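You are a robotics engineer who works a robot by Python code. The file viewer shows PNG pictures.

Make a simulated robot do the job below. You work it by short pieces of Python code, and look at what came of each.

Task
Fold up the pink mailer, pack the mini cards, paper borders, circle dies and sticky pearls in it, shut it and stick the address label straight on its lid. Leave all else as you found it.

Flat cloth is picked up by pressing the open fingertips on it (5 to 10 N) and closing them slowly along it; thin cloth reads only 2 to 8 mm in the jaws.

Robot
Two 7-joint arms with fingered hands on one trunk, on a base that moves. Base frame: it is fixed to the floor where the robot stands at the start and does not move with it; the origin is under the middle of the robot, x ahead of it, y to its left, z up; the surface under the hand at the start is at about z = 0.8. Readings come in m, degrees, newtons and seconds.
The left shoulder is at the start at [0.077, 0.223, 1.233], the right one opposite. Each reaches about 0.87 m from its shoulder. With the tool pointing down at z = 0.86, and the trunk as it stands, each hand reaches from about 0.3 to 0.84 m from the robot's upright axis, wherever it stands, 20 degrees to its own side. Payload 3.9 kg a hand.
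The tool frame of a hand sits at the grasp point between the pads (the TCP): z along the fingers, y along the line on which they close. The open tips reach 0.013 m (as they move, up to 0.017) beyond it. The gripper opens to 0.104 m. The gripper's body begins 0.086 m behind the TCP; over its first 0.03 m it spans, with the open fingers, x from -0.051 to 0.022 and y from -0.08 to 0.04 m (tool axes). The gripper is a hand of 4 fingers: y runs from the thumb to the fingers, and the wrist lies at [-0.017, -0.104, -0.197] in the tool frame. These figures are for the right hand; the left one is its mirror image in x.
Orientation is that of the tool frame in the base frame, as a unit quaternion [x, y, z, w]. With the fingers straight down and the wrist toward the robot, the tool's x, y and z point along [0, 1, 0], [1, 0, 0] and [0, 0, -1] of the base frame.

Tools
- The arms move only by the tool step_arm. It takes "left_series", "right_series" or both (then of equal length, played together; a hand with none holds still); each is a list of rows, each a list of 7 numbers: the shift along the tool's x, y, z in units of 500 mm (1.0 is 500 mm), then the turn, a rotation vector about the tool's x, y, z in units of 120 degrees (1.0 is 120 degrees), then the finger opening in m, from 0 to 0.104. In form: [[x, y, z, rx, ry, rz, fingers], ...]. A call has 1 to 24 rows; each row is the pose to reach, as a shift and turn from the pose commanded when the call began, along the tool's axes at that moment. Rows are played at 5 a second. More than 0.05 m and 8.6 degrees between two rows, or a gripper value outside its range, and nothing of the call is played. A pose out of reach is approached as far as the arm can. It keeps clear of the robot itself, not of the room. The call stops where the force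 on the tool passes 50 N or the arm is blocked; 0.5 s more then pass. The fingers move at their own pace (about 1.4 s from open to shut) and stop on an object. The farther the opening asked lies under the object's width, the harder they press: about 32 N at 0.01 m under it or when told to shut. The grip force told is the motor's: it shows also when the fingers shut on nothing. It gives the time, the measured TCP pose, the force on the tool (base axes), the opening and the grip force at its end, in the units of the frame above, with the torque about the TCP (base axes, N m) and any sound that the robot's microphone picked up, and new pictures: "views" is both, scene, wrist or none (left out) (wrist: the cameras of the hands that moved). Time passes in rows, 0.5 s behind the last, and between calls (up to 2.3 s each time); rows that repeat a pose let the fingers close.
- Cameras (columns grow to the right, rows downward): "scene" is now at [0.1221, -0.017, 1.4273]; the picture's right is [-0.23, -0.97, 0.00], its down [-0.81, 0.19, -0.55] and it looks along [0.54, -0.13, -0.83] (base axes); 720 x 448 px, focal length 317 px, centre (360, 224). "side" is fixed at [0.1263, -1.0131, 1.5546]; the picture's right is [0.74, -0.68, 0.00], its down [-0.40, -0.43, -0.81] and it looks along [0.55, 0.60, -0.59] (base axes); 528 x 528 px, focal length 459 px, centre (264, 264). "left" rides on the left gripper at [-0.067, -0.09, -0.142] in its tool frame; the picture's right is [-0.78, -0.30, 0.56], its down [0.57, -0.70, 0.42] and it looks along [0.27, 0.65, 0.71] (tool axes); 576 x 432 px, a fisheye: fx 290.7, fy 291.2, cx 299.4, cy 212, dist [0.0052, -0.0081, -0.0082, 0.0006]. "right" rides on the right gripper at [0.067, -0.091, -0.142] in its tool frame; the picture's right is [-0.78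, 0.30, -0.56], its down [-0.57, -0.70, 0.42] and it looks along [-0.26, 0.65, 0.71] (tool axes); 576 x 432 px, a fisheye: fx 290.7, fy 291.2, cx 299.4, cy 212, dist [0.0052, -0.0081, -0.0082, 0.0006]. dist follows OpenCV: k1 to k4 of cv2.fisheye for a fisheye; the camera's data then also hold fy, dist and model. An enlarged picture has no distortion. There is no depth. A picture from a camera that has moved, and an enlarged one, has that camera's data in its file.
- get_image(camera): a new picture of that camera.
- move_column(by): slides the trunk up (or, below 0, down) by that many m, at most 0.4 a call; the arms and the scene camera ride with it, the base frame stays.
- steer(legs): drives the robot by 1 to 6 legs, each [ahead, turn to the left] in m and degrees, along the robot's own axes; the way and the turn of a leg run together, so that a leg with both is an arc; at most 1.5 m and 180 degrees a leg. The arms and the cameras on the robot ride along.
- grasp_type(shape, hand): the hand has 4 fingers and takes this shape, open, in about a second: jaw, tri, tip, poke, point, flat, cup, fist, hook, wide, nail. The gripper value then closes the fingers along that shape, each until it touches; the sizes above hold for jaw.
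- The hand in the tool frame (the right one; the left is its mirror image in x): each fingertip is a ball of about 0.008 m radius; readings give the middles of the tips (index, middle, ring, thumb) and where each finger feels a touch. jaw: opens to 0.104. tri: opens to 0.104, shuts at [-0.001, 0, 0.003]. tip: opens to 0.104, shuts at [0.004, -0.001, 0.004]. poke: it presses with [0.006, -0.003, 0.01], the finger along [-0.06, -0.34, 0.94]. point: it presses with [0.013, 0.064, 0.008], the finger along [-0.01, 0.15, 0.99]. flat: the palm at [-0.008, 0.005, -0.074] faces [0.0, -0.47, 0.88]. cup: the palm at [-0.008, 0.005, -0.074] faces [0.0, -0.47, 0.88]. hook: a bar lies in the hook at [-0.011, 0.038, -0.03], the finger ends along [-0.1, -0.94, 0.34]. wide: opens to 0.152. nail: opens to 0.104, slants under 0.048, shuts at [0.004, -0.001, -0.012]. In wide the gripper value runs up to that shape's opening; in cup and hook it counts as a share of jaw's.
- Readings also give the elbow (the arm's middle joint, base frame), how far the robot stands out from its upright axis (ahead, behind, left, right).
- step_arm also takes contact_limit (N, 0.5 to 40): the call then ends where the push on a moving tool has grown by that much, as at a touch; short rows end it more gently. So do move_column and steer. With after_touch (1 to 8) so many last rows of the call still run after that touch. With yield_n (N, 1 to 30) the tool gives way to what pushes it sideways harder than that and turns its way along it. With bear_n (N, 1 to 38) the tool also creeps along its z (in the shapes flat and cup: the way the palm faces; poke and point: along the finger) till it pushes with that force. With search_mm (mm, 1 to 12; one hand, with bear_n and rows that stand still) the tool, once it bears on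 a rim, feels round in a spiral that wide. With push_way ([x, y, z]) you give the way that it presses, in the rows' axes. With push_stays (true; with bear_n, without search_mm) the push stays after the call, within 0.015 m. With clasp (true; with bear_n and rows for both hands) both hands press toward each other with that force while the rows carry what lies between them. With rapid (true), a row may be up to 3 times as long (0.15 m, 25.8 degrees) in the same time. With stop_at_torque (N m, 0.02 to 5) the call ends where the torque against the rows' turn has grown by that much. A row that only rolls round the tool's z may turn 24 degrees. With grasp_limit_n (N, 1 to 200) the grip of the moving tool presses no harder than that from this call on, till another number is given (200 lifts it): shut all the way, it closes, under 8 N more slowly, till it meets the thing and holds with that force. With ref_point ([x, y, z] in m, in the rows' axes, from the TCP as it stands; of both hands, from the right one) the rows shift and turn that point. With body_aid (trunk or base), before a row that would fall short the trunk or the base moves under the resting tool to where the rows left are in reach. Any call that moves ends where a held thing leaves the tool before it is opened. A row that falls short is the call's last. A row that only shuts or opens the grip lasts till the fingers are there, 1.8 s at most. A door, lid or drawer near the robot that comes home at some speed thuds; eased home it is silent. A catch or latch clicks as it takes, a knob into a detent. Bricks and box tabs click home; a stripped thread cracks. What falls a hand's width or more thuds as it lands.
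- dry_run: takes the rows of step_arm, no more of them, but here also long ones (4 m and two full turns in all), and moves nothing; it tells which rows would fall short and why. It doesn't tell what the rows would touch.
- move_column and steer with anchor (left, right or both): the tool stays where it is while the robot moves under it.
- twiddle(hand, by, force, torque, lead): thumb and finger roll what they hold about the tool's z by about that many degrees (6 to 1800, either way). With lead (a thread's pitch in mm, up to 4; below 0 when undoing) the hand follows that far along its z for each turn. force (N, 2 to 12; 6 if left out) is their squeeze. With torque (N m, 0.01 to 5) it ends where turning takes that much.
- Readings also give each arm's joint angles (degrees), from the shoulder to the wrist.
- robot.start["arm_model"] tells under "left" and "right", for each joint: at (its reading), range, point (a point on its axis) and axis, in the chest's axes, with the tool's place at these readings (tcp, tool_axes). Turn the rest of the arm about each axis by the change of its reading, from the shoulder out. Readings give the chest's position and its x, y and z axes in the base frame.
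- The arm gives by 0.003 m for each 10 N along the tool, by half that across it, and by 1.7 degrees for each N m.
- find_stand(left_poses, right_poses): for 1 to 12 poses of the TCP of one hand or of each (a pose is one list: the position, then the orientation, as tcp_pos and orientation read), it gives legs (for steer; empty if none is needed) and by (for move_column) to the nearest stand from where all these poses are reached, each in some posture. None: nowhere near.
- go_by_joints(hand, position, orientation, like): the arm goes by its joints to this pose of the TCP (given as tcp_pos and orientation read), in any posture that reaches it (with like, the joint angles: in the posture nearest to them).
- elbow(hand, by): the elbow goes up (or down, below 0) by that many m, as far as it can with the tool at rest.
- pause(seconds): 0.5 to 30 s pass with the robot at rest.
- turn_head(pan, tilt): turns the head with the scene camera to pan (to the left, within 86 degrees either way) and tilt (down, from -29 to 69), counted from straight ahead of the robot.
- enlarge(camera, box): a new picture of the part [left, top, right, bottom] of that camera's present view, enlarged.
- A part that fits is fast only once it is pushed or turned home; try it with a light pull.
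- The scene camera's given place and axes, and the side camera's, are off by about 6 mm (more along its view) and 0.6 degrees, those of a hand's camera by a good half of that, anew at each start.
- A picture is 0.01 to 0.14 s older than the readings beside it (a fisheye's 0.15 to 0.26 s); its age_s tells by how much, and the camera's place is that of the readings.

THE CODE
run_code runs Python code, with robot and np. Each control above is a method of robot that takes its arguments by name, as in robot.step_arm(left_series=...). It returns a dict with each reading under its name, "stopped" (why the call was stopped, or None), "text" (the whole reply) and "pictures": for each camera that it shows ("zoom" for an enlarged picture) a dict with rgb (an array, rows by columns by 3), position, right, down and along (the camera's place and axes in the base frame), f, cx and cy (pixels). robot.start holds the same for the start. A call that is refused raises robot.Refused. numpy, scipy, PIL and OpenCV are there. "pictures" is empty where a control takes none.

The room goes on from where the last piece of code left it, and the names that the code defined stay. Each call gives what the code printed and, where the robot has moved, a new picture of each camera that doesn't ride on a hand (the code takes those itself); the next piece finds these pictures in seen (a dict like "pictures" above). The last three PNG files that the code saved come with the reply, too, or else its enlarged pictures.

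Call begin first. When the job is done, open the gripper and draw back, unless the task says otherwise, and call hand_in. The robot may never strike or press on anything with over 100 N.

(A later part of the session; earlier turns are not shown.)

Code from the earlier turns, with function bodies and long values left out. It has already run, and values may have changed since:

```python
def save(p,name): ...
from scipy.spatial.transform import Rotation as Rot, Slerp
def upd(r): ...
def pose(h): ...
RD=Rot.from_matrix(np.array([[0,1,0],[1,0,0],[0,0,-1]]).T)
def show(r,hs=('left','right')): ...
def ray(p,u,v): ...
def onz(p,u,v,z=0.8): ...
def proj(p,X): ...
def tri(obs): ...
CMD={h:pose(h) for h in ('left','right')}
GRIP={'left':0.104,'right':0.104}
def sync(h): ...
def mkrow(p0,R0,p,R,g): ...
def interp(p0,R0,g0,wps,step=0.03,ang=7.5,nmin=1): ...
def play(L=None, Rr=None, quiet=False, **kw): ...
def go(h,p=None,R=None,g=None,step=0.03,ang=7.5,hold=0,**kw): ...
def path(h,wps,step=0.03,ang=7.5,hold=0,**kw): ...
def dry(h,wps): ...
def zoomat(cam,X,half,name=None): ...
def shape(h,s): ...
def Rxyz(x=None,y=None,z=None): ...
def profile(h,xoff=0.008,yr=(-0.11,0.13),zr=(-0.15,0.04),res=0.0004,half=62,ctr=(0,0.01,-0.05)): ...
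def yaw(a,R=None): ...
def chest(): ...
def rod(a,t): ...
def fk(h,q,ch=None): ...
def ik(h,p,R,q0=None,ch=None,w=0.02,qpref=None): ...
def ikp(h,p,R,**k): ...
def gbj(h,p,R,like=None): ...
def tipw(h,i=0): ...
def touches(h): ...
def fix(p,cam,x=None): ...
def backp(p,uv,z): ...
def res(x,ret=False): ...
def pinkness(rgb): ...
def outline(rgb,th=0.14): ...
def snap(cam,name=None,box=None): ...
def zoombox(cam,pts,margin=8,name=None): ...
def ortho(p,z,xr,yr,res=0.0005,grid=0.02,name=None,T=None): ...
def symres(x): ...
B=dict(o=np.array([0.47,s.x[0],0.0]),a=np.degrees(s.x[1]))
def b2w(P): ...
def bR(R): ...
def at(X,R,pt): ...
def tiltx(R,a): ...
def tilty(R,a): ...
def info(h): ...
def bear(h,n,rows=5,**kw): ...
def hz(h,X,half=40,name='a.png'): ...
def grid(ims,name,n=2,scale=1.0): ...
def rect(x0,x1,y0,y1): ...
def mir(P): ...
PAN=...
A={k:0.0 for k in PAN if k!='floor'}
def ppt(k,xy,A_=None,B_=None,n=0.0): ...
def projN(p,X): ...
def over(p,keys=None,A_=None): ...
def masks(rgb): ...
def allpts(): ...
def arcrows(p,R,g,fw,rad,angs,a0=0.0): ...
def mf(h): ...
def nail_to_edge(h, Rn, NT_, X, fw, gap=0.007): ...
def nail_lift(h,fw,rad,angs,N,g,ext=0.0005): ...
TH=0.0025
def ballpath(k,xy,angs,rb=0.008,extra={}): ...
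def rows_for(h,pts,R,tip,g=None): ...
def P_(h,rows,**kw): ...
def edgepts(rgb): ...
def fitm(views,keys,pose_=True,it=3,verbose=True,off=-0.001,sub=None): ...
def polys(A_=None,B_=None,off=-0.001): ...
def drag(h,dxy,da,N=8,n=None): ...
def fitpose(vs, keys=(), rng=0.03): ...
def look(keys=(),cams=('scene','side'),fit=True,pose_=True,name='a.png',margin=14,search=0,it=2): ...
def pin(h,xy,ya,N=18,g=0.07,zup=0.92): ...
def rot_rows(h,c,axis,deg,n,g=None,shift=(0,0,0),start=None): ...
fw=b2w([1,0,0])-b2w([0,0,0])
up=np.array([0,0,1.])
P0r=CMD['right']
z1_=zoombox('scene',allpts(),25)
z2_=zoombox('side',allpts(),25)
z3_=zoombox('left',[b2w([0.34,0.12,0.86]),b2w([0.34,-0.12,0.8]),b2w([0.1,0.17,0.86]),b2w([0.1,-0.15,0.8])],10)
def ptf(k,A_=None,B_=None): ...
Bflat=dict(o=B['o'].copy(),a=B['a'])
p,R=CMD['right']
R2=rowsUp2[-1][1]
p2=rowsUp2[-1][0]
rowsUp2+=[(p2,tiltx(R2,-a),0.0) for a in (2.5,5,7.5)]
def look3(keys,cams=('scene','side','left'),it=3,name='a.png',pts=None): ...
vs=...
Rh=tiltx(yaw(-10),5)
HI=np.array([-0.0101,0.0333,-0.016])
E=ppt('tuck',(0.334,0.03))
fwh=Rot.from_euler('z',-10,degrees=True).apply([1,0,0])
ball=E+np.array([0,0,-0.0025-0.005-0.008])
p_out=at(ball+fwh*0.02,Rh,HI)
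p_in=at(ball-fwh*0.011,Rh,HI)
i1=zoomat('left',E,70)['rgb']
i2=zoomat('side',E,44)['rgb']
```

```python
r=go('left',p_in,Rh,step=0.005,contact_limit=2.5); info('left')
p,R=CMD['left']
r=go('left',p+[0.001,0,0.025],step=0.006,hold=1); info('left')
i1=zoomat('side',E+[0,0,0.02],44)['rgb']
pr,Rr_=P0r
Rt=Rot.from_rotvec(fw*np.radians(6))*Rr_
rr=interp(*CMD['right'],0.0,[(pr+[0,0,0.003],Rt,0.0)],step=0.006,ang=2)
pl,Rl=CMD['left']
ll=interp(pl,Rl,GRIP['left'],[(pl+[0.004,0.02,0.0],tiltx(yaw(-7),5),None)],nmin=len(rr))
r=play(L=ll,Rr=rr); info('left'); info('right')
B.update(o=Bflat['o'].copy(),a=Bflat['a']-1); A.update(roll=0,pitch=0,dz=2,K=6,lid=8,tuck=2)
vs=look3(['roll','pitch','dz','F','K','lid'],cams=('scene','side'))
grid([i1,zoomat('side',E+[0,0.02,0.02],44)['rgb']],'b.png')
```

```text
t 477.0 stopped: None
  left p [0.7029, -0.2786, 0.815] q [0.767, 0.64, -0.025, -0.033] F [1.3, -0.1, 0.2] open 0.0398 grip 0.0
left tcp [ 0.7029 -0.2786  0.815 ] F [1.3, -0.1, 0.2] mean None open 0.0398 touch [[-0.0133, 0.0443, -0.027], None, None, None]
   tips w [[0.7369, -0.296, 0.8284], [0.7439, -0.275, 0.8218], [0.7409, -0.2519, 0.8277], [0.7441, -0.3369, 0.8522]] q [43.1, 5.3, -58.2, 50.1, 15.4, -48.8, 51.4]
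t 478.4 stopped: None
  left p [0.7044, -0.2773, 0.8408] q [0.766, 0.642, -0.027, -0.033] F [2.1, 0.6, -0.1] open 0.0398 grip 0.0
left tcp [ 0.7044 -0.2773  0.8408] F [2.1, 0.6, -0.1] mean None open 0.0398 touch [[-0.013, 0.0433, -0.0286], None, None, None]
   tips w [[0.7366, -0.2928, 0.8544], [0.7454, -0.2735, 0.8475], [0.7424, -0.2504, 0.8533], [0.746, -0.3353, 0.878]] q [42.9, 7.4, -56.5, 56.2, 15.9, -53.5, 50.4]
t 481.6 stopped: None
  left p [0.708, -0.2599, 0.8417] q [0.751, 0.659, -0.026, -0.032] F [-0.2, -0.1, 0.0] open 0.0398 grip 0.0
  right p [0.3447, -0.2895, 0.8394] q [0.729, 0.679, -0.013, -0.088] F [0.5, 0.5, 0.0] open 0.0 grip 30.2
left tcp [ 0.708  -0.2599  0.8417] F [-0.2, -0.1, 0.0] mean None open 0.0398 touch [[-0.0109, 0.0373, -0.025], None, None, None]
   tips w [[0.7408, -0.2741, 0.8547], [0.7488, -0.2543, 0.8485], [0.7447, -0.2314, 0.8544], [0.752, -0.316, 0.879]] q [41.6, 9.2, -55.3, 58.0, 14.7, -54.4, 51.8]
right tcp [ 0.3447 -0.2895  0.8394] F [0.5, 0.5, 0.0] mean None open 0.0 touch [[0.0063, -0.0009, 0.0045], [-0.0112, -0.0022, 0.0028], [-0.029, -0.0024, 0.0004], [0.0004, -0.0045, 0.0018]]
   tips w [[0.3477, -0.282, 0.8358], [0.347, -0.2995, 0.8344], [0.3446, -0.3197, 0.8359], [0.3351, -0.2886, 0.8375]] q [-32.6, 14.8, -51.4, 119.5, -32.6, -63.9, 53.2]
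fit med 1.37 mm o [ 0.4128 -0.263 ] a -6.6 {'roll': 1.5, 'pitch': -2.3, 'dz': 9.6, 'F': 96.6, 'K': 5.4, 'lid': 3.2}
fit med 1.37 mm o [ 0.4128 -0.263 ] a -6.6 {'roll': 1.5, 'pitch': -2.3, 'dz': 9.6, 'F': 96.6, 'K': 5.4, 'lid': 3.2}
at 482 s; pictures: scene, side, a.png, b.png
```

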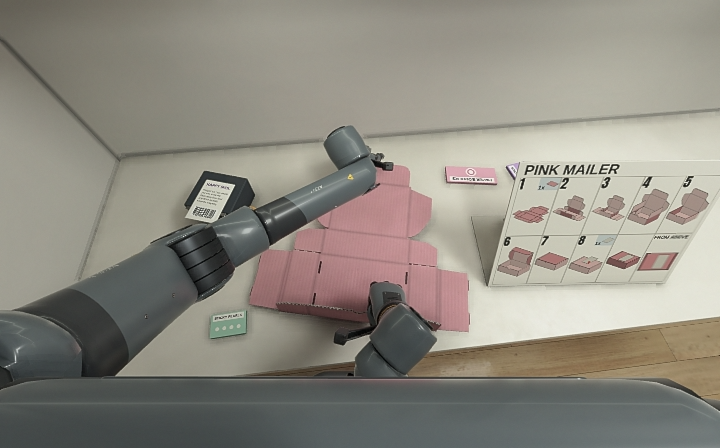

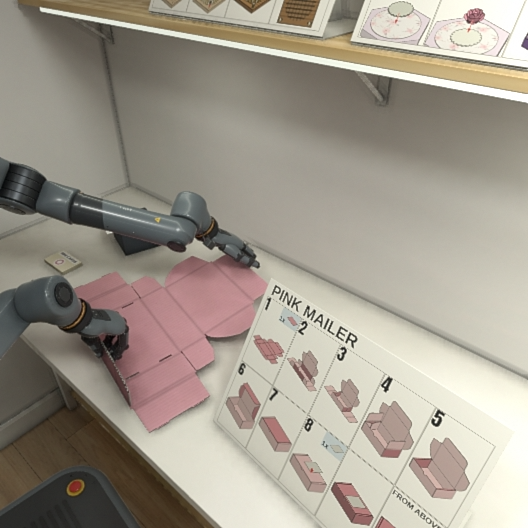

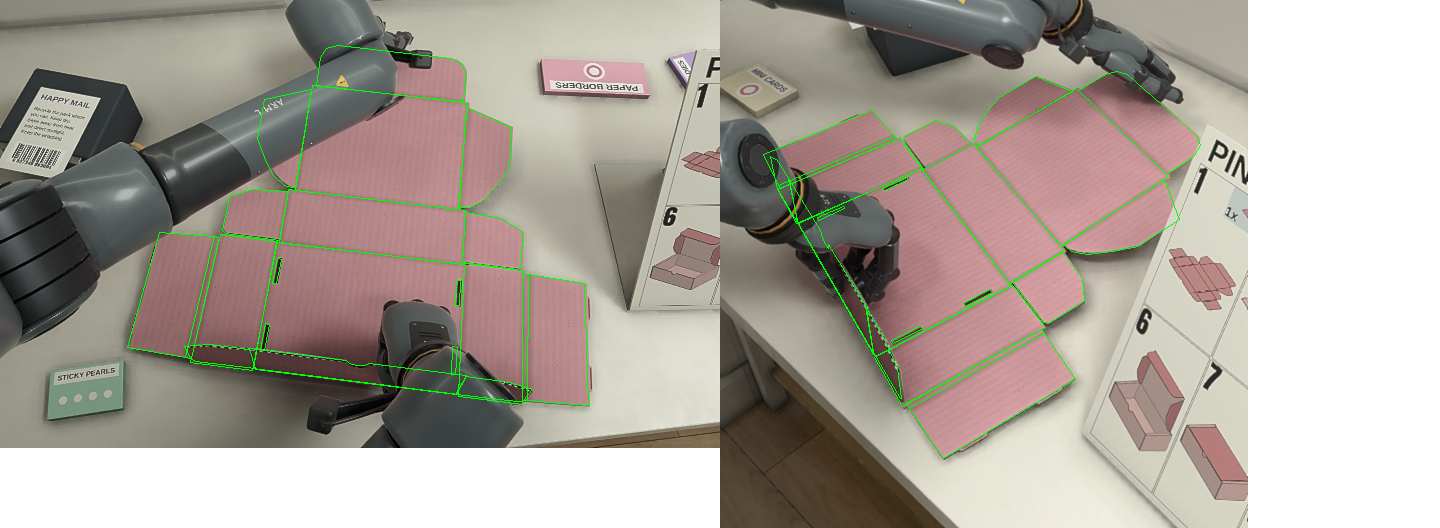

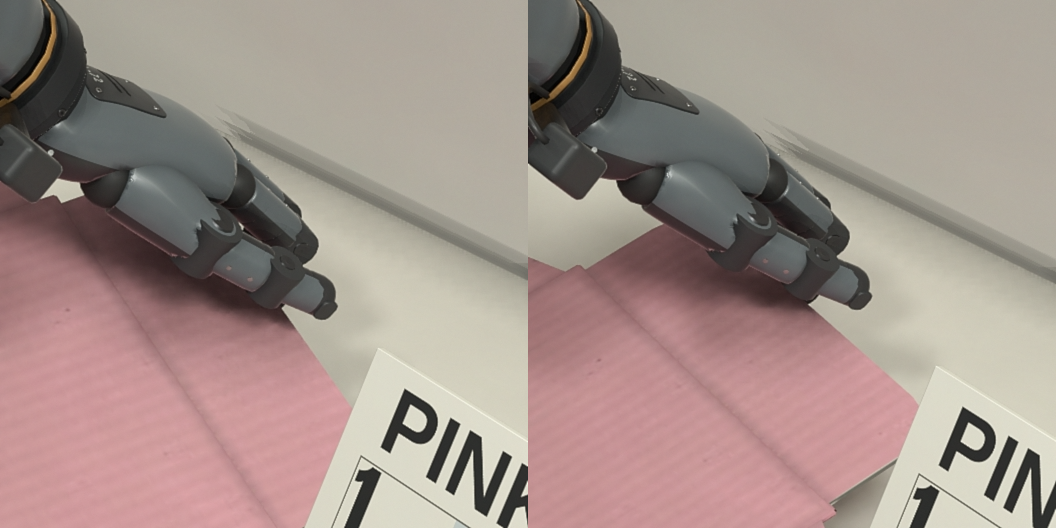

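```python
p,R=CMD['left']; r=go('left',p+[-0.006,0,0],step=0.002,hold=1,quiet=True); info('left')
p,R=CMD['right']; go('right',p+[0,0,-0.003],quiet=True)
r=go('right',g=0.02,hold=2,quiet=True); r=go('right',g=0.07,hold=2,quiet=True); info('left')
A.update(F=88)
vs=look3(['pitch','dz','F','K','lid'],cams=('scene','side'),name=None)
Rg=tiltx(bR(RD),6)
go('right',b2w([-0.069,-0.02,0.836]),Rg,step=0.005,quiet=True)
r=go('right',b2w([-0.069,-0.02,0.81]),step=0.003,contact_limit=4,quiet=True)
r=bear('right',18,rows=8,push_stays=True,quiet=True); info('right'); info('left')
A.update(roll=0,pitch=0,dz=0,K=8,lid=8,tuck=2)
vs=look3(['F','K','lid','tuck'],cams=('scene','side'))
```

```text
left tcp [ 0.7004 -0.2595  0.841 ] F [0.8, -0.3, -0.9] mean None open 0.0403 touch [[-0.0119, 0.0422, -0.0259], None, None, None]
   tips w [[0.7332, -0.2737, 0.854], [0.7412, -0.2539, 0.8478], [0.7371, -0.231, 0.8537], [0.7444, -0.3156, 0.8783]] q [40.5, 9.9, -55.2, 60.2, 13.9, -55.4, 52.3]
left tcp [ 0.7005 -0.2593  0.8406] F [-0.2, -1.0, 0.0] mean [0.35, -0.01, -0.3] open 0.0399 touch None
   tips w [[0.7333, -0.2736, 0.8536], [0.7413, -0.2538, 0.8474], [0.7372, -0.2309, 0.8533], [0.7444, -0.3155, 0.8779]] q [40.6, 9.8, -55.2, 60.1, 13.9, -55.4, 52.3]
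fit med 0.94 mm o [ 0.4128 -0.2671] a -6.2 {'pitch': -0.4, 'dz': 5.8, 'F': 83.1, 'K': 8.7, 'lid': 3.9}
fit med 0.94 mm o [ 0.4128 -0.2671] a -6.2 {'pitch': -0.4, 'dz': 5.8, 'F': 83.1, 'K': 8.7, 'lid': 3.9}
right tcp [ 0.3434 -0.279   0.8182] F [-3.3, -2.1, 17.9] mean [-1.43, -2.18, 15.73] open 0.0701 touch [[0.0152, 0.0463, 0.0118], [-0.0108, 0.0418, 0.0132], None, None]
   tips w [[0.3865, -0.2727, 0.8108], [0.3831, -0.2949, 0.8114], [0.383, -0.3165, 0.8139], [0.2995, -0.2738, 0.8186]] q [-30.4, 12.3, -54.9, 110.5, -44.1, -64.7, 62.0]
left tcp [ 0.7    -0.2588  0.8422] F [0.2, -0.6, -1.2] mean [0.34, -0.04, -0.63] open 0.04 touch [[-0.0113, 0.0349, -0.0238], None, None, None]
   tips w [[0.7328, -0.273, 0.8552], [0.7408, -0.2532, 0.849], [0.7366, -0.2302, 0.8549], [0.744, -0.3149, 0.8796]] q [40.5, 9.7, -55.3, 59.8, 13.9, -55.1, 52.3]
fit med 1.24 mm o [ 0.4122 -0.2644] a -6.6 {'F': 88.1, 'K': 5.9, 'lid': 10.8, 'tuck': -0.0}
fit med 1.24 mm o [ 0.4122 -0.2644] a -6.6 {'F': 88.1, 'K': 5.9, 'lid': 10.8, 'tuck': -0.0}
at 491 s; pictures: scene, side, a.png
```

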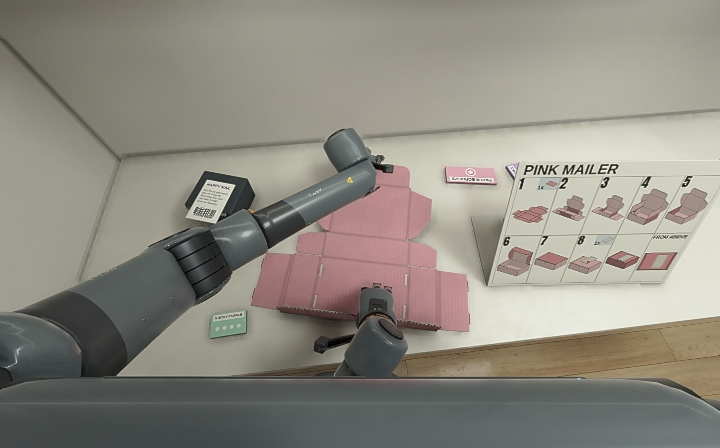

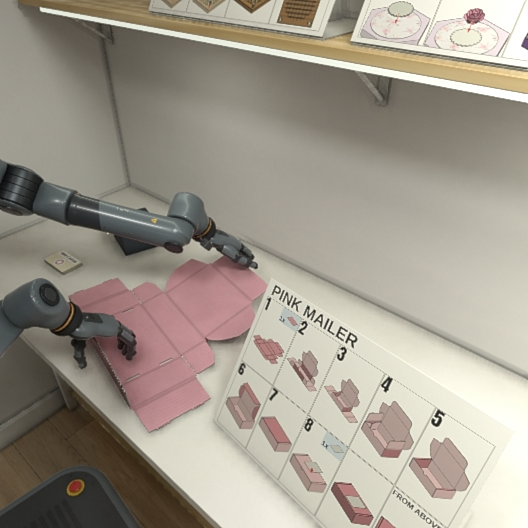

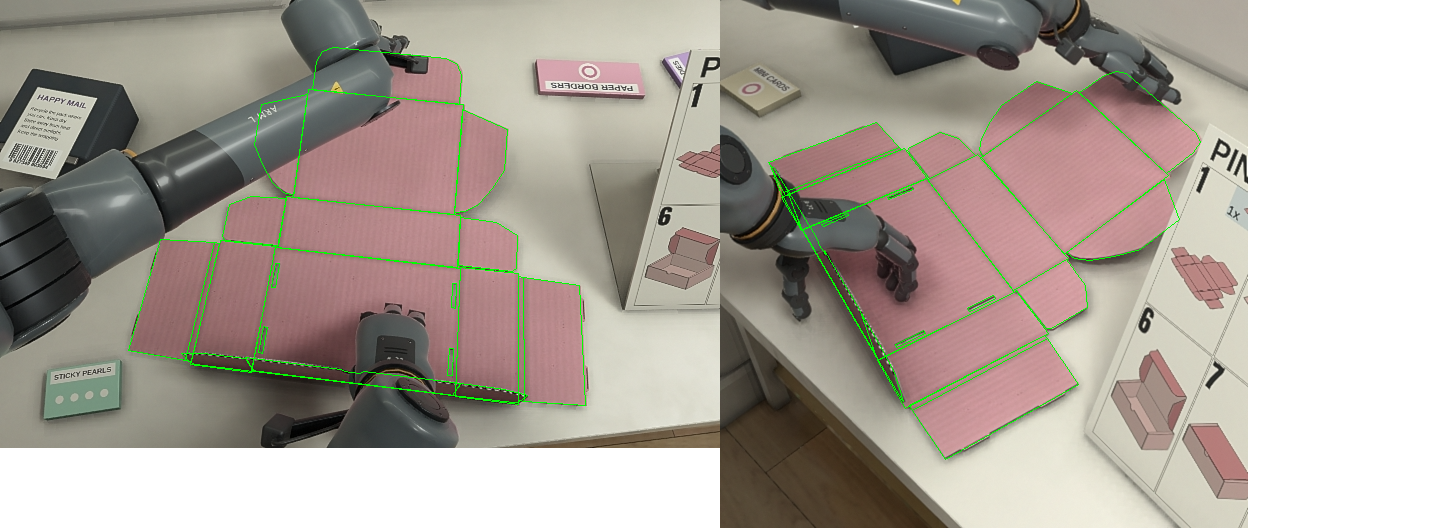

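```python
fw=b2w([1,0,0])-b2w([0,0,0]); lf=b2w([0,1,0])-b2w([0,0,0])
def lidpose(K,l,t,tl,ya=0):
    A_=dict(A); A_.update(K=K,lid=l,tuck=t); R=tiltx(bR(yaw(ya)),tl)
    return (at(ppt('tuck',(0.323,0.026),A_,n=-0.0105),R,HI),R,GRIP['left'])
print(CMD['left'][0],lidpose(6,10.8,0,5)[0])
W=[lidpose(*x) for x in [(6.5,11,1,5),(9,12.5,2,5),(12,14,3,4),(16,16,4,3),(20,18,5,2),(25,20,5,0),(30,20,5,-2),(35,20,5,-4),(40,20,5,-6)]]
W2=[lidpose(*x) for x in [(45,19,5,-8),(50,19,5,-10),(55,18,5,-12),(60,18,5,-14),(66,17,5,-16)]]
q=None
for w in (W[0],W[-1],W2[-1]): q=ikp('left',w[0],w[1],q0=q)
r=path('left',W[:3],step=0.006); info('left')
r=path('left',W[3:],step=0.01); info('left'); print(mf('right'))
A.update(K=40,lid=20,tuck=5)
vs=look3(['K','lid','tuck'],cams=('scene','side'))
```

```text
[ 0.7027 -0.2577  0.8406] [ 0.6976 -0.2612  0.8406]
left q [ 44.  14. -63.  62.  19. -55.  59.] err 0.000 0.0 margin 37 elbow [ 0.353 -0.014  1.129] wrist [ 0.613 -0.234  1.049]
left q [ 26.  23. -53. 108.  -1. -79.  58.] err 0.000 0.0 margin 36 elbow [0.282 0.052 1.087] wrist [ 0.482 -0.219  1.169]
left q [ -1.  13. -51. 125. -30. -76.  44.] err 0.000 0.0 margin 19 elbow [0.142 0.014 1.037] wrist [ 0.364 -0.206  1.183]
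t 493.5 stopped: None
  left p [0.6831, -0.26, 0.8786] q [0.749, 0.662, -0.02, -0.025] F [0.1, 0.0, -1.0] open 0.0397 grip 0.1
left tcp [ 0.6831 -0.26    0.8786] F [0.1, 0.0, -1.0] mean None open 0.0397 touch [[-0.0102, 0.0302, -0.0225], None, [0.0333, 0.0287, -0.0206], None]
   tips w [[0.7155, -0.2739, 0.8924], [0.7237, -0.2541, 0.8861], [0.7192, -0.2309, 0.8916], [0.7268, -0.3157, 0.9168]] q [37.6, 13.2, -53.6, 72.3, 11.6, -62.9, 53.3]
t 498.4 stopped: None
  left p [0.6017, -0.2498, 0.9834] q [0.749, 0.66, 0.038, 0.04] F [0.9, 0.3, -1.1] open 0.0397 grip 0.1
left tcp [ 0.6017 -0.2498  0.9834] F [0.9, 0.3, -1.1] mean None open 0.0397 touch [None, None, [0.0326, 0.026, -0.0185], None]
   tips w [[0.6325, -0.2641, 1.0029], [0.6404, -0.2438, 0.9977], [0.6352, -0.2205, 1.0018], [0.6379, -0.3048, 1.0297]] q [25.9, 23.4, -53.4, 108.6, -1.4, -78.4, 58.1]
[-2.9 -1.2 19. ]
fit med 1.34 mm o [ 0.4123 -0.2645] a -6.7 {'K': 42.4, 'lid': 19.0, 'tuck': 3.1}
fit med 1.34 mm o [ 0.4123 -0.2645] a -6.7 {'K': 42.4, 'lid': 19.0, 'tuck': 3.1}
at 498 s; pictures: scene, side, a.png
```

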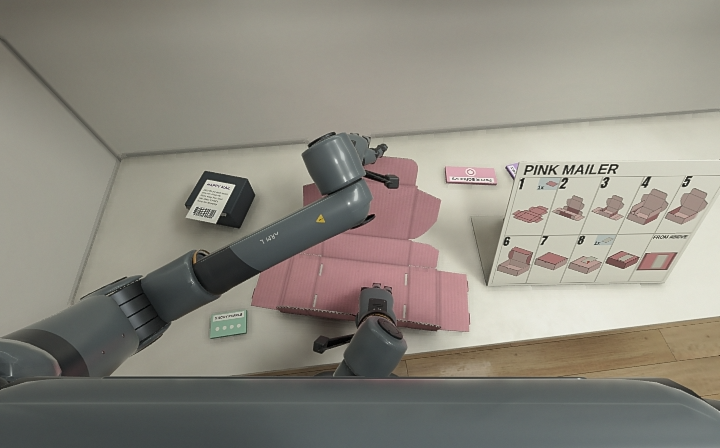

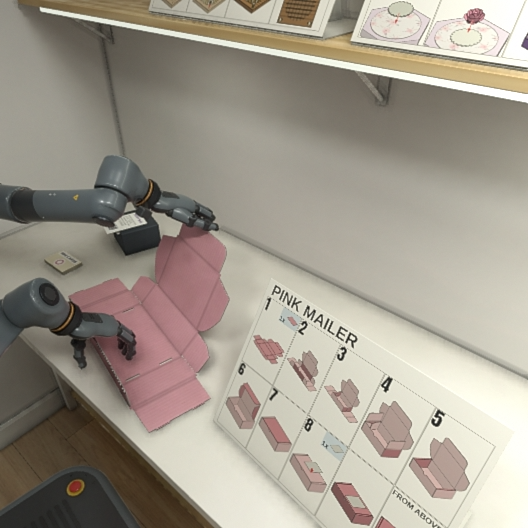

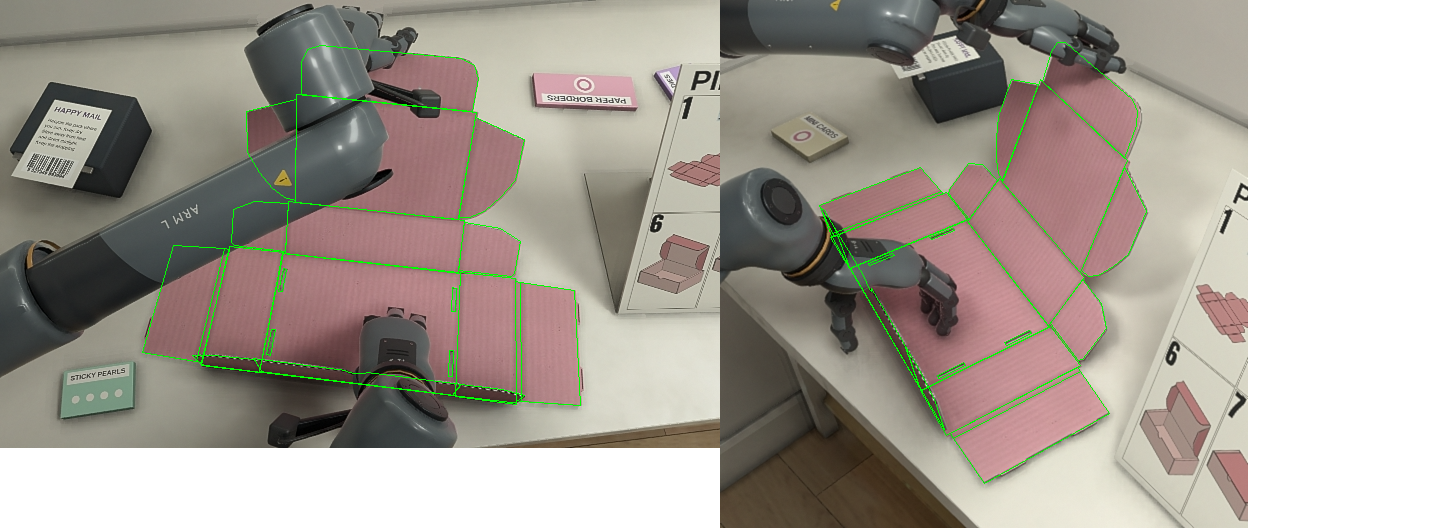

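```python
r=path('left',W2,step=0.012); info('left')
A.update(K=68,lid=16,tuck=3)
vs=look3(['K','lid','tuck'],cams=('scene','side'),name='b.png')
back=[lidpose(*x) for x in [(60,14,3,-14),(54,10,2,-12),(48,7,1,-9),(42,4,0,-6),(36,2,0,-4),(31,0,0,-3)]]
r=path('left',back,step=0.015); info('left')
A.update(K=42,lid=3,tuck=0)
vs=look3(['K','lid','tuck'],cams=('scene','side'))
```

```text
t 500.9 stopped: None
  left p [0.5119, -0.2385, 1.0231] q [0.743, 0.654, 0.094, 0.105] F [0.9, 0.7, 0.3] open 0.0397 grip 0.2
left tcp [ 0.5119 -0.2385  1.0231] F [0.9, 0.7, 0.3] mean None open 0.0397 touch [None, None, [0.0324, 0.0257, -0.0178], None]
   tips w [[0.5389, -0.2523, 1.0479], [0.5477, -0.2321, 1.0436], [0.5419, -0.2087, 1.0462], [0.5395, -0.2924, 1.0761]] q [14.9, 30.9, -61.2, 128.1, -20.1, -81.9, 64.5]
fit med 1.26 mm o [ 0.4124 -0.2639] a -6.6 {'K': 69.1, 'lid': 15.4, 'tuck': 2.9}
fit med 1.26 mm o [ 0.4124 -0.2639] a -6.6 {'K': 69.1, 'lid': 15.4, 'tuck': 2.9}
t 504.7 stopped: None
  left p [0.673, -0.2584, 0.9074] q [0.749, 0.662, 0.022, 0.021] F [0.7, -0.1, 1.1] open 0.04 grip 0.1
left tcp [ 0.673  -0.2584  0.9074] F [0.7, -0.1, 1.1] mean None open 0.04 touch [None, None, None, [-0.0474, 0.0337, -0.0404]]
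   tips w [[0.7048, -0.2727, 0.9253], [0.7124, -0.2523, 0.9198], [0.7073, -0.2291, 0.9243], [0.7116, -0.3136, 0.9515]] q [33.6, 17.7, -54.9, 83.1, 3.6, -63.5, 58.6]
fit med 1.30 mm o [ 0.4123 -0.2641] a -6.6 {'K': 25.1, 'lid': 12.3, 'tuck': -2.2}
fit med 1.30 mm o [ 0.4123 -0.2641] a -6.6 {'K': 25.1, 'lid': 12.3, 'tuck': -2.2}
at 505 s; pictures: scene, side, b.png, a.png
```

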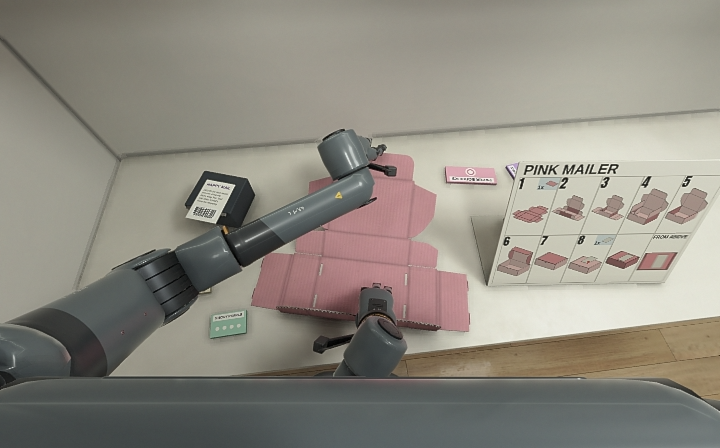

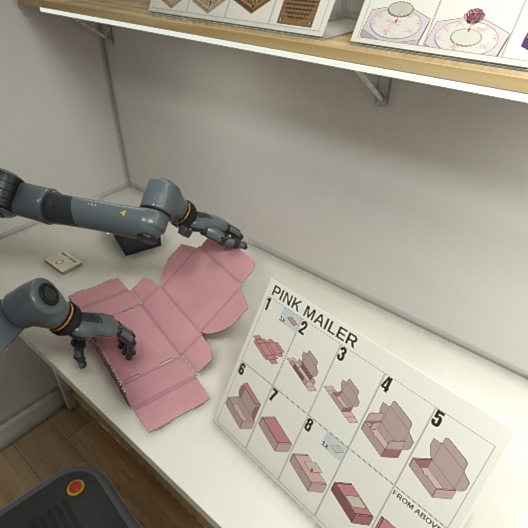

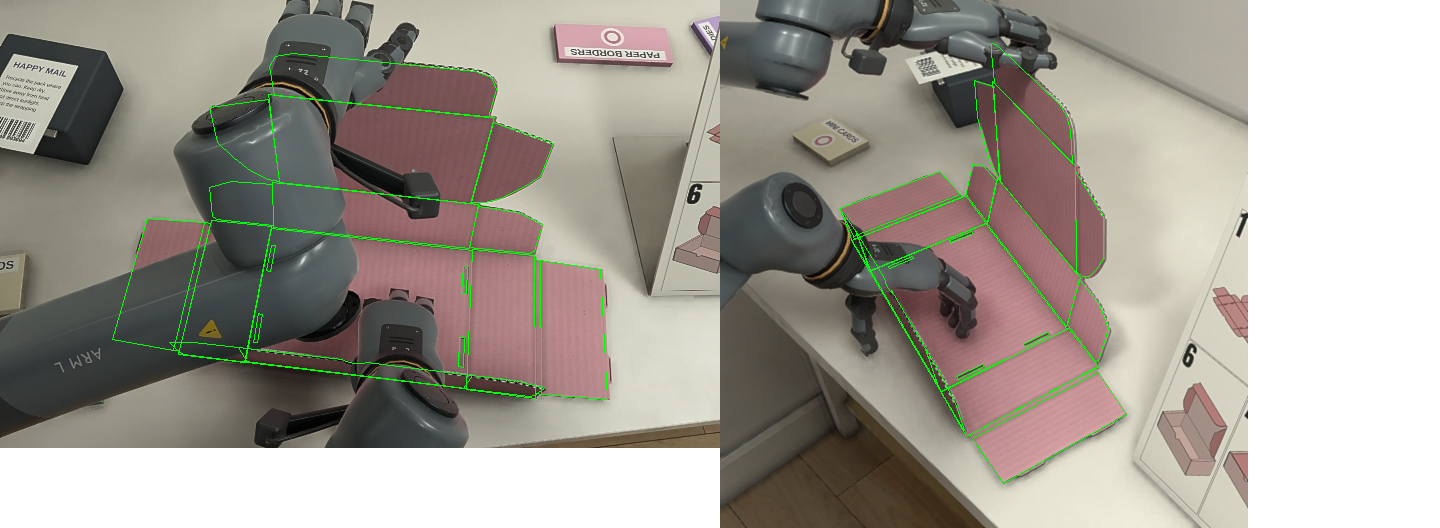

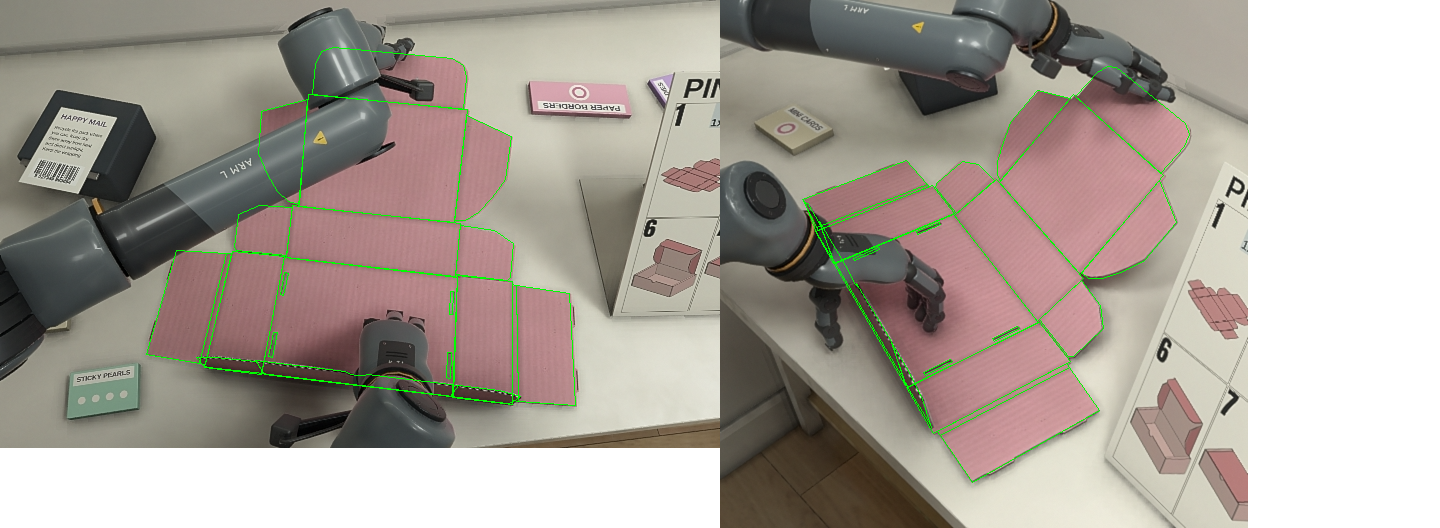

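```python
r=path('left',[lidpose(36,2,0,-4)],step=0.01,hold=1); info('left')
r=path('left',[lidpose(39,3,0,-4)],step=0.01,hold=1); info('left')
p,R=CMD['left']; dirn=fw*np.cos(np.radians(35))+up*np.sin(np.radians(35))
r=go('left',p+dirn*0.035,step=0.007); r=go('left',p+dirn*0.035+[0,0,0.06],quiet=True); r=go('left',[0.62,-0.02,1.03],bR(yaw(-20)),quiet=True)
A.update(K=35,lid=10,tuck=0)
vs=look3(['F','K','lid','tuck','dL','dR'],cams=('scene','side'))
```

```text
t 506.0 stopped: None
  left p [0.6574, -0.2556, 0.9307] q [0.748, 0.662, 0.027, 0.027] F [0.7, -0.7, 0.2] open 0.04 grip 0.0
left tcp [ 0.6574 -0.2556  0.9307] F [0.7, -0.7, 0.2] mean None open 0.04 touch None
   tips w [[0.6889, -0.2698, 0.9491], [0.6966, -0.2495, 0.9437], [0.6914, -0.2262, 0.9481], [0.6954, -0.3106, 0.9755]] q [31.7, 19.6, -54.1, 90.3, 2.7, -67.8, 58.3]
t 506.9 stopped: None
  left p [0.6486, -0.2552, 0.9423] q [0.748, 0.662, 0.027, 0.027] F [0.8, 0.0, 0.0] open 0.04 grip 0.0
left tcp [ 0.6486 -0.2552  0.9423] F [0.8, 0.0, 0.0] mean None open 0.04 touch None
   tips w [[0.6801, -0.2694, 0.9607], [0.6878, -0.2491, 0.9553], [0.6826, -0.2258, 0.9597], [0.6866, -0.3102, 0.9871]] q [30.9, 20.4, -53.6, 94.1, 2.6, -70.4, 57.9]
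t 508.4 stopped: None
  left p [0.6771, -0.2578, 0.9634] q [0.749, 0.662, 0.027, 0.026] F [-0.2, 0.1, 0.1] open 0.04 grip 0.1
fit med 1.24 mm o [ 0.4113 -0.2645] a -6.6 {'F': 89.1, 'K': 31.0, 'lid': 7.3, 'tuck': 2.5, 'dL': -0.4, 'dR': 4.3}
fit med 1.24 mm o [ 0.4113 -0.2645] a -6.6 {'F': 89.1, 'K': 31.0, 'lid': 7.3, 'tuck': 2.5, 'dL': -0.4, 'dR': 4.3}
at 512 s; pictures: scene, side, a.png
```

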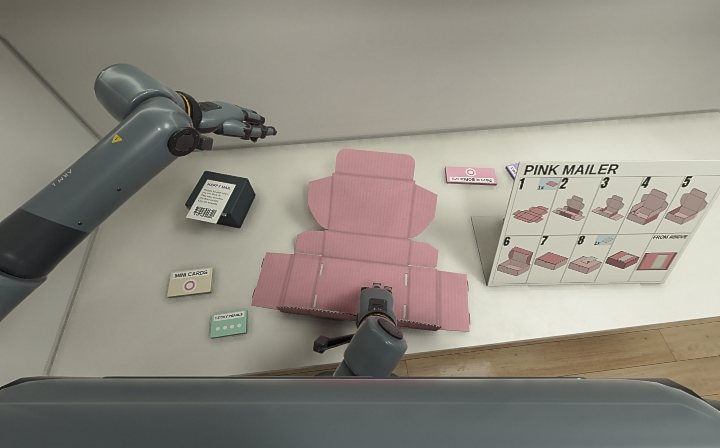

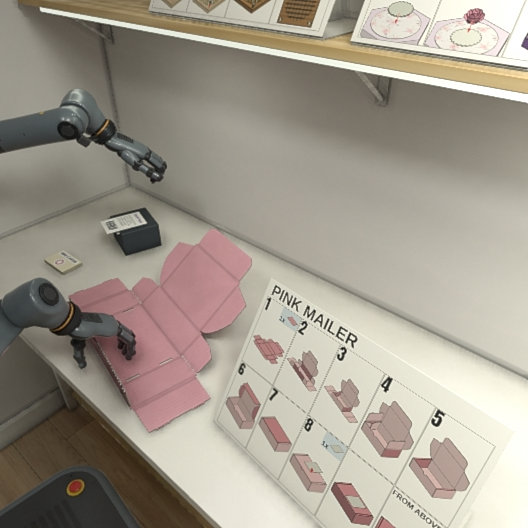

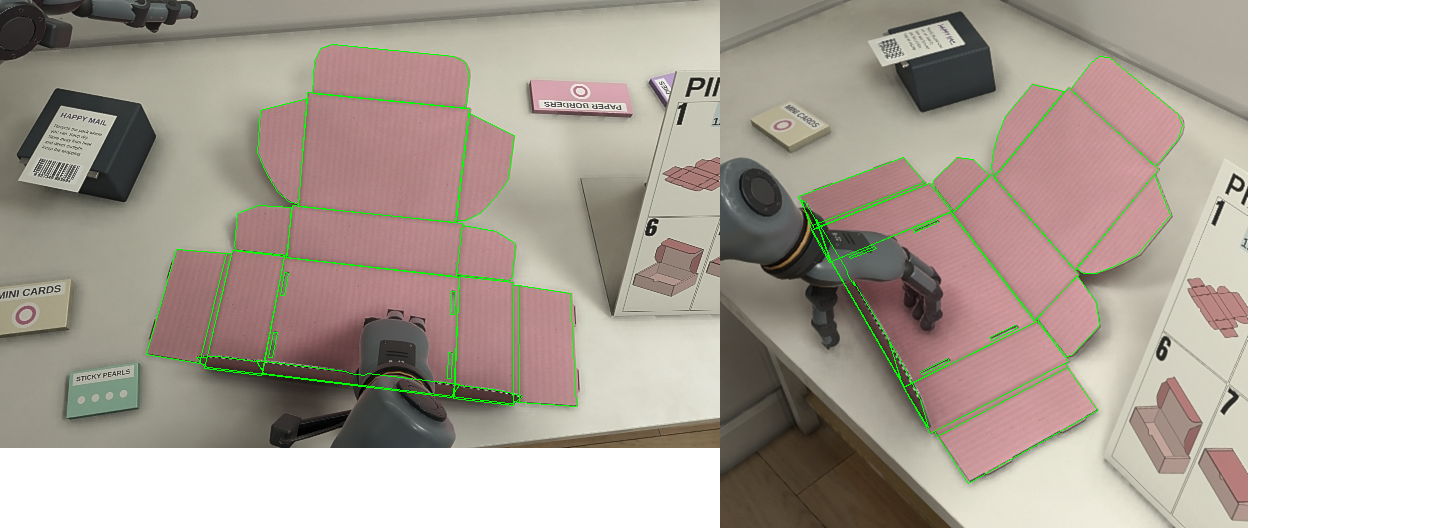

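```python
SHAPE={'left':'hook','right':'jaw'}
_shape0=shape
def shape(h,s):
    SHAPE[h]=s; return _shape0(h,s)
def chains(s,g):
    # right hand, tool frame, mm: index, middle, ring, thumb joint chains
    M={'i':(12,29,-81),'m':(-11,30,-82),'r':(-34,29,-79),'t':(0,-29,-98)}
    curl={'m':[(-11,31,-30),(-11,2,-31),(-11,-4,-46)],'r':[(-31,28,-33),(-31,0,-35),(-30,-7,-52)]}
    J={0.104:{'i':[(12,47,-37),(12,57,-13),(12,60,3)],'m':[(-11,64,-41),(-11,67,-14),(-11,60,4)],'r':[(-35,50,-38),(-35,58,-15),(-35,60,0)],'t':[(3,-43,-51),(1,-55,-18),(0,-60,1)]},
       0.04:{'i':[(11,42,-35),(10,37,-10),(9,27,4)],'m':[(-11,51,-33),(-11,42,-7),(-11,29,5)],'r':[(-33,42,-37),(-32,37,-13),(-32,28,0)],'t':[(3,-44,-50),(1,-38,-16),(0,-28,2)]},
       0.0:{'i':[(10,23,-34),(8,15,-10),(7,7,4)],'m':[(-11,35,-29),(-11,21,-4),(-11,7,4)],'r':[(-32,23,-37),(-31,15,-13),(-30,7,0)],'t':[(3,-32,-48),(1,-16,-17),(0,-8,2)]}}
    def jaw(g):
        a,b=(0.0,0.04) if g<0.04 else (0.04,0.104); t=(g-a)/(b-a)
        return {k:(np.array(J[a][k])*(1-t)+np.array(J[b][k])*t).tolist() for k in 'imrt'}
    if s=='jaw': C=jaw(g)
    elif s=='tip': C=jaw(g); C.update(curl)
    elif s=='nail':
        d=(g-0.045)*500
        C={'i':[(11,55+d*.6,-43),(10,44+d,-19),(10,30+d,-11)],'t':[(3,-48-d*.5,-53),(1,-52-d,-18),(0,-31-d,-13)]}; C.update(curl)
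    elif s=='point':
        C={'i':[(12,55,-42),(13,65,-17),(13,64,0)],'t':[(16,-15,-56),(19,14,-35),(19,30,-26)]}; C.update(curl)
    elif s=='flat':
        C={'i':[(14,64,-54),(15,81,-33),(16,91,-19)],'m':[(-11,70,-52),(-11,90,-31),(-11,103,-17)],'r':[(-36,63,-52),(-37,79,-31),(-38,89,-17)],'t':[(32,8,-75),(41,36,-57),(45,53,-45)]}
    elif s=='hook':
        C={'i':[(11,62,-48),(10,50,-22),(10,33,-16)],'m':[(-11,68,-46),(-11,56,-17),(-11,39,-10)],'r':[(-33,60,-47),(-33,48,-21),(-33,32,-15)],'t':[(34,6,-73),(45,32,-53),(50,48,-42)]}
    return {k:np.array([M[k]]+list(C[k]),float)/1000 for k in 'imrt'}
def spheres(h,s=None,g=None):
    s=s or SHAPE[h]; g=GRIP[h] if g is None else g; out=[]
    for k,ch in chains(s,g).items():
        for j in range(3):
            r=(0.0135 if j==0 else 0.0095) if k=='t' else 0.009
            for t in np.linspace(0,1,6 if j<2 else 3,endpoint=False): out.append((ch[j]+(ch[j+1]-ch[j])*t,r if j<2 or t==0 else 0.008,k+str(j)))
        out.append((ch[3],0.008,k+'tip'))
    for t in np.linspace(0,1,6):
        for x in (-0.033,-0.012,0.008): out.append((np.array([x,-0.048+0.068*t,-0.122+0.037*t]),0.017-0.003*t,'palm'))
    for t in np.linspace(0,1,5): out.append((np.array([-0.017,-0.068-0.042*t,-0.149-0.056*t]),0.04+0.008*t,'wrist'))
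    out.append((np.array([0.069,-0.095,-0.147]),0.018,'cam'))
    c=np.array([o[0] for o in out]); 
    if h=='left': c=c*[-1,1,1]
    return c,np.array([o[1] for o in out]),[o[2] for o in out]
def poly_d(P2,q):
    a=P2; b=np.roll(P2,-1,0); e=b-a; t=np.clip(((q[:,None]-a)*e).sum(2)/(e*e).sum(1),0,1)
    d=np.linalg.norm(q[:,None]-a-t[...,None]*e,axis=2).min(1)
    x,y=q[:,:1],q[:,1:]; ins=(((a[:,1]>y)!=(b[:,1]>y))&(x<e[:,0]*(y-a[:,1])/np.where(e[:,1]==0,1e-12,e[:,1])+a[:,0])).sum(1)%2==1
    return np.where(ins,0,d)
def box_d(c,ctr,half,ya):
    l=Rot.from_euler('z',-ya,degrees=True).apply(c-np.array(ctr)); return np.linalg.norm(np.maximum(np.abs(l)-half,0),axis=1)
def env_d(c):
    o=np.array([0.41,-0.555,0.80]); u=np.array([0.575,-0.555,1.06])-o; L=np.linalg.norm(u); u/=L; v=np.array([0.03,-1,0]); v/=np.linalg.norm(v); n=np.cross(u,v); d=c-o
    sheet=np.sqrt((d@n)**2+np.maximum(np.abs(d@u-L/2)-L/2,0)**2+np.maximum(np.abs(d@v-0.21)-0.21,0)**2)
    tbl=np.sqrt(np.maximum(c[:,2]-0.801,0)**2+np.maximum(0.243-0.11*c[:,1]-c[:,0],0)**2)
    return {'table':tbl,'sheet':sheet,'disp':box_d(c,[0.632,0.085,0.835],np.array([0.07,0.058,0.036]),-12),'wall':0.875-0.11*c[:,1]-c[:,0]}
def clear(h,p,R,s=None,g=None,A_=None,other=True,lim=0.012,skip=(),ret=False):
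    c,r,nm=spheres(h,s,g); c=p+R.apply(c); D={}
    for k in PAN:
        if k.startswith('slot') or k in skip: continue
        Rk,t=ptf(k,A_); l=(c-t)@Rk
        D[k]=np.hypot(poly_d(np.array(PAN[k][3]),l[:,:2]),l[:,2]+TH/2)-TH/2-r
    for k,d in env_d(c).items(): D[k]=d-r
    if other:
        o='right' if h=='left' else 'left'; c2,r2,_=spheres(o); po,Ro=CMD[o] if other is True else other; c2=po+Ro.apply(c2)
        D['hand']=(np.linalg.norm(c[:,None]-c2,axis=2)-r2).min(1)-r
    res={k:(round(float(d.min())*1000,1),nm[int(d.argmin())]) for k,d in D.items() if d.min()<lim}
    return res
def withA(**k): A_=dict(A); A_.update(k); return A_
A.update(dL=0,dR=0)
FI=np.array([-0.016,0.091,-0.019])
def touchpose(h,k,xy,A_,R,tip,s,g=None,n0=-0.04,gap=0.0):
    # slide the tip along the panel's normal from outside till the hand just touches the panel
    c,r,nm=spheres(h,s,g); Rk,t=ptf(k,A_); P2=np.array(PAN[k][3])
    for n in np.arange(abs(n0),0.0,-0.0005)*np.sign(n0):
        p=at(ppt(k,xy,A_,n=n),R,tip); l=(p+R.apply(c)-t)@Rk
        if (np.hypot(poly_d(P2,l[:,:2]),l[:,2]+TH/2)-TH/2-r).min()<=gap: break
    return p
WA=[]; q=None
for K,l,ya in [(31,7,-65),(40,11,-70),(50,14,-75),(60,16,-80),(70,17,-85),(80,17,-90),(90,16,-95),(100,16,-98)]:
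    A_=withA(K=K,lid=l,tuck=3); R=tiltx(bR(yaw(ya)),-15)
    p=touchpose('left','tuck',(0.305,0.072),A_,R,FI,'flat'); WA.append((p,R,0.104))
    print(K,p,clear('left',p,R,'flat',A_=A_,lim=0.02),'| R',clear('right',*CMD['right'],A_=A_,other=False,skip=('floor','F'),lim=0.04)); q=ikp('left',p,R,q0=q)
```

```text
31 [ 0.692  -0.1421  0.8693] {'lid': (-2.7, 'ttip'), 'tuck': (-1.8, 'ttip'), 'dL': (3.4, 'ttip')} | R {'table': (1.2, 'mtip')}
left q [ 37.  31. -37.  64.  94. -53. -67.] err 0.000 0.0 margin 54 elbow [0.333 0.084 1.141] wrist [0.66  0.007 1.032]
40 [ 0.6623 -0.1372  0.9189] {'lid': (15.8, 'ttip'), 'tuck': (-0.4, 'i1')} | R {'table': (1.2, 'mtip')}
left q [ 32.  36. -32.  80.  91. -60. -61.] err 0.000 0.0 margin 55 elbow [0.31  0.114 1.139] wrist [0.644 0.014 1.082]
50 [ 0.6271 -0.1322  0.9548] {'tuck': (-0.4, 'i1')} | R {'table': (1.2, 'mtip')}
left q [ 29.  43. -31.  91.  94. -63. -59.] err 0.000 0.0 margin 52 elbow [0.292 0.143 1.148] wrist [0.622 0.02  1.118]
60 [ 0.5886 -0.1276  0.9782] {'tuck': (-0.3, 'i1')} | R {'table': (1.2, 'mtip')}
left q [ 27.  49. -31. 100.  98. -65. -59.] err 0.000 0.0 margin 44 elbow [0.275 0.168 1.161] wrist [0.596 0.025 1.141]
70 [ 0.5497 -0.1235  0.9905] {'tuck': (-0.3, 'i1')} | R {'table': (1.2, 'mtip')}
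left q [ 23.  54. -30. 107. 102. -67. -60.] err 0.000 0.0 margin 37 elbow [0.257 0.187 1.171] wrist [0.571 0.028 1.153]
80 [ 0.5157 -0.1206  0.9939] {'tuck': (-0.0, 'itip')} | R {'table': (1.2, 'mtip')}
left q [ 21.  57. -29. 112. 105. -68. -63.] err 0.000 0.0 margin 32 elbow [0.243 0.2   1.179] wrist [0.55  0.028 1.157]
90 [ 0.4853 -0.1188  0.991 ] {'tuck': (-0.0, 'itip')} | R {'table': (1.2, 'mtip')}
left q [ 19.  60. -29. 116. 107. -69. -66.] err 0.000 0.0 margin 28 elbow [0.232 0.208 1.185] wrist [0.532 0.026 1.154]
100 [ 0.4498 -0.116   0.9807] {'tuck': (-0.5, 'itip')} | R {'table': (1.2, 'mtip')}
left q [ 14.  62. -29. 120. 108. -69. -69.] err 0.000 0.0 margin 24 elbow [0.211 0.217 1.189] wrist [0.504 0.027 1.143]
at 512 s; pictures: none, as the robot has not moved
```

```python
WA=[]; q=None
for K,l,ya,xx in [(31,7,-74,0.316),(40,11,-76,0.314),(50,14,-78,0.311),(60,16,-81,0.308),(70,17,-85,0.305),(80,17,-90,0.305),(90,16,-95,0.305),(100,16,-98,0.305)]:
    A_=withA(K=K,lid=l,tuck=3); R=tiltx(bR(yaw(ya)),-18)
    p=touchpose('left','tuck',(xx,0.066),A_,R,FI,'flat'); WA.append((p,R,0.104))
    print(K,p,clear('left',p,R,'flat',A_=A_,lim=0.02)); q=ikp('left',p,R,q0=q)
p0,R0,_=WA[0]
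nrm=ptf('tuck')[0][:,2]
pre1=p0-nrm*0.008; pre2=pre1+lf*0.06-fw*0.015; pre3=pre2+[-0.02,0,0.08]
for x in (pre1,pre2,pre3): print(x,clear('left',x,R0,'flat',lim=0.03)); ikp('left',x,R0)
print(dry('left',[(pre3,R0),(pre2,R0),(pre1,R0)]+WA))
```

```text
31 [ 0.7132 -0.1506  0.8722] {'lid': (10.1, 'ttip'), 'tuck': (-0.4, 'ttip'), 'dL': (16.5, 'ttip')}
left q [ 49.  19. -25.  36.  94. -67. -88.] err 0.000 0.0 margin 34 elbow [0.38  0.017 1.167] wrist [0.704 0.01  1.027]
40 [ 0.674  -0.1459  0.9234] {'tuck': (-0.5, 'i1')}
left q [ 36.  31. -29.  70.  95. -67. -71.] err 0.000 0.0 margin 48 elbow [0.331 0.089 1.142] wrist [0.67  0.015 1.078]
50 [ 0.6333 -0.1411  0.956 ] {'tuck': (-0.2, 'i1')}
left q [ 31.  40. -30.  86.  97. -66. -64.] err 0.000 0.0 margin 49 elbow [0.301 0.129 1.144] wrist [0.635 0.02  1.111]
60 [ 0.5905 -0.1362  0.9767] {'tuck': (-0.2, 'i1')}
left q [ 26.  46. -29.  98.  99. -66. -62.] err 0.000 0.0 margin 46 elbow [0.275 0.159 1.151] wrist [0.601 0.024 1.131]
70 [ 0.5495 -0.1318  0.9862] {'tuck': (-0.0, 'i1')}
left q [ 22.  51. -28. 106. 102. -67. -62.] err 0.000 0.0 margin 38 elbow [0.253 0.179 1.158] wrist [0.571 0.028 1.141]
80 [ 0.5147 -0.1289  0.9897] {'tuck': (-0.0, 'itip')}
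left q [ 19.  54. -27. 111. 105. -69. -65.] err 0.000 0.0 margin 33 elbow [0.239 0.192 1.165] wrist [0.55  0.028 1.144]
90 [ 0.4837 -0.127   0.9866] {'tuck': (-0.5, 'itip')}
left q [ 17.  57. -28. 114. 108. -70. -68.] err 0.000 0.0 margin 30 elbow [0.228 0.202 1.172] wrist [0.532 0.026 1.141]
100 [ 0.4485 -0.1242  0.9764] {'tuck': (-0.5, 'itip')}
left q [ 13.  59. -28. 119. 108. -69. -71.] err 0.000 0.0 margin 25 elbow [0.208 0.211 1.176] wrist [0.505 0.026 1.131]
[ 0.7184 -0.1512  0.8662] {'lid': (13.0, 'ttip'), 'tuck': (4.9, 'ttip'), 'dL': (18.8, 'ttip')}
left q [ 56.  14. -20.  21.  91. -69. -96.] err 0.001 0.2 margin 19 elbow [ 0.4   -0.012  1.193] wrist [0.708 0.009 1.021]
[ 0.7104 -0.0899  0.8662] {'dL': (25.3, 'ttip')}
left q [ 54.  19. -17.  21.  91. -74. -99.] err 0.000 0.2 margin 19 elbow [0.396 0.016 1.192] wrist [0.7   0.07  1.021]
[ 0.6904 -0.0899  0.9462] {}
left q [ 39.  38. -30.  66. 102. -69. -74.] err 0.000 0.0 margin 46 elbow [0.337 0.114 1.167] wrist [0.681 0.071 1.101]
every row is in reach
left fingertips at the last pose, as now bent (base frame): [[0.431, -0.146, 1.001], [0.449, -0.157, 0.997], [0.473, -0.155, 1.0], [0.39, -0.141, 1.03]]
at 512 s; pictures: scene, side
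```

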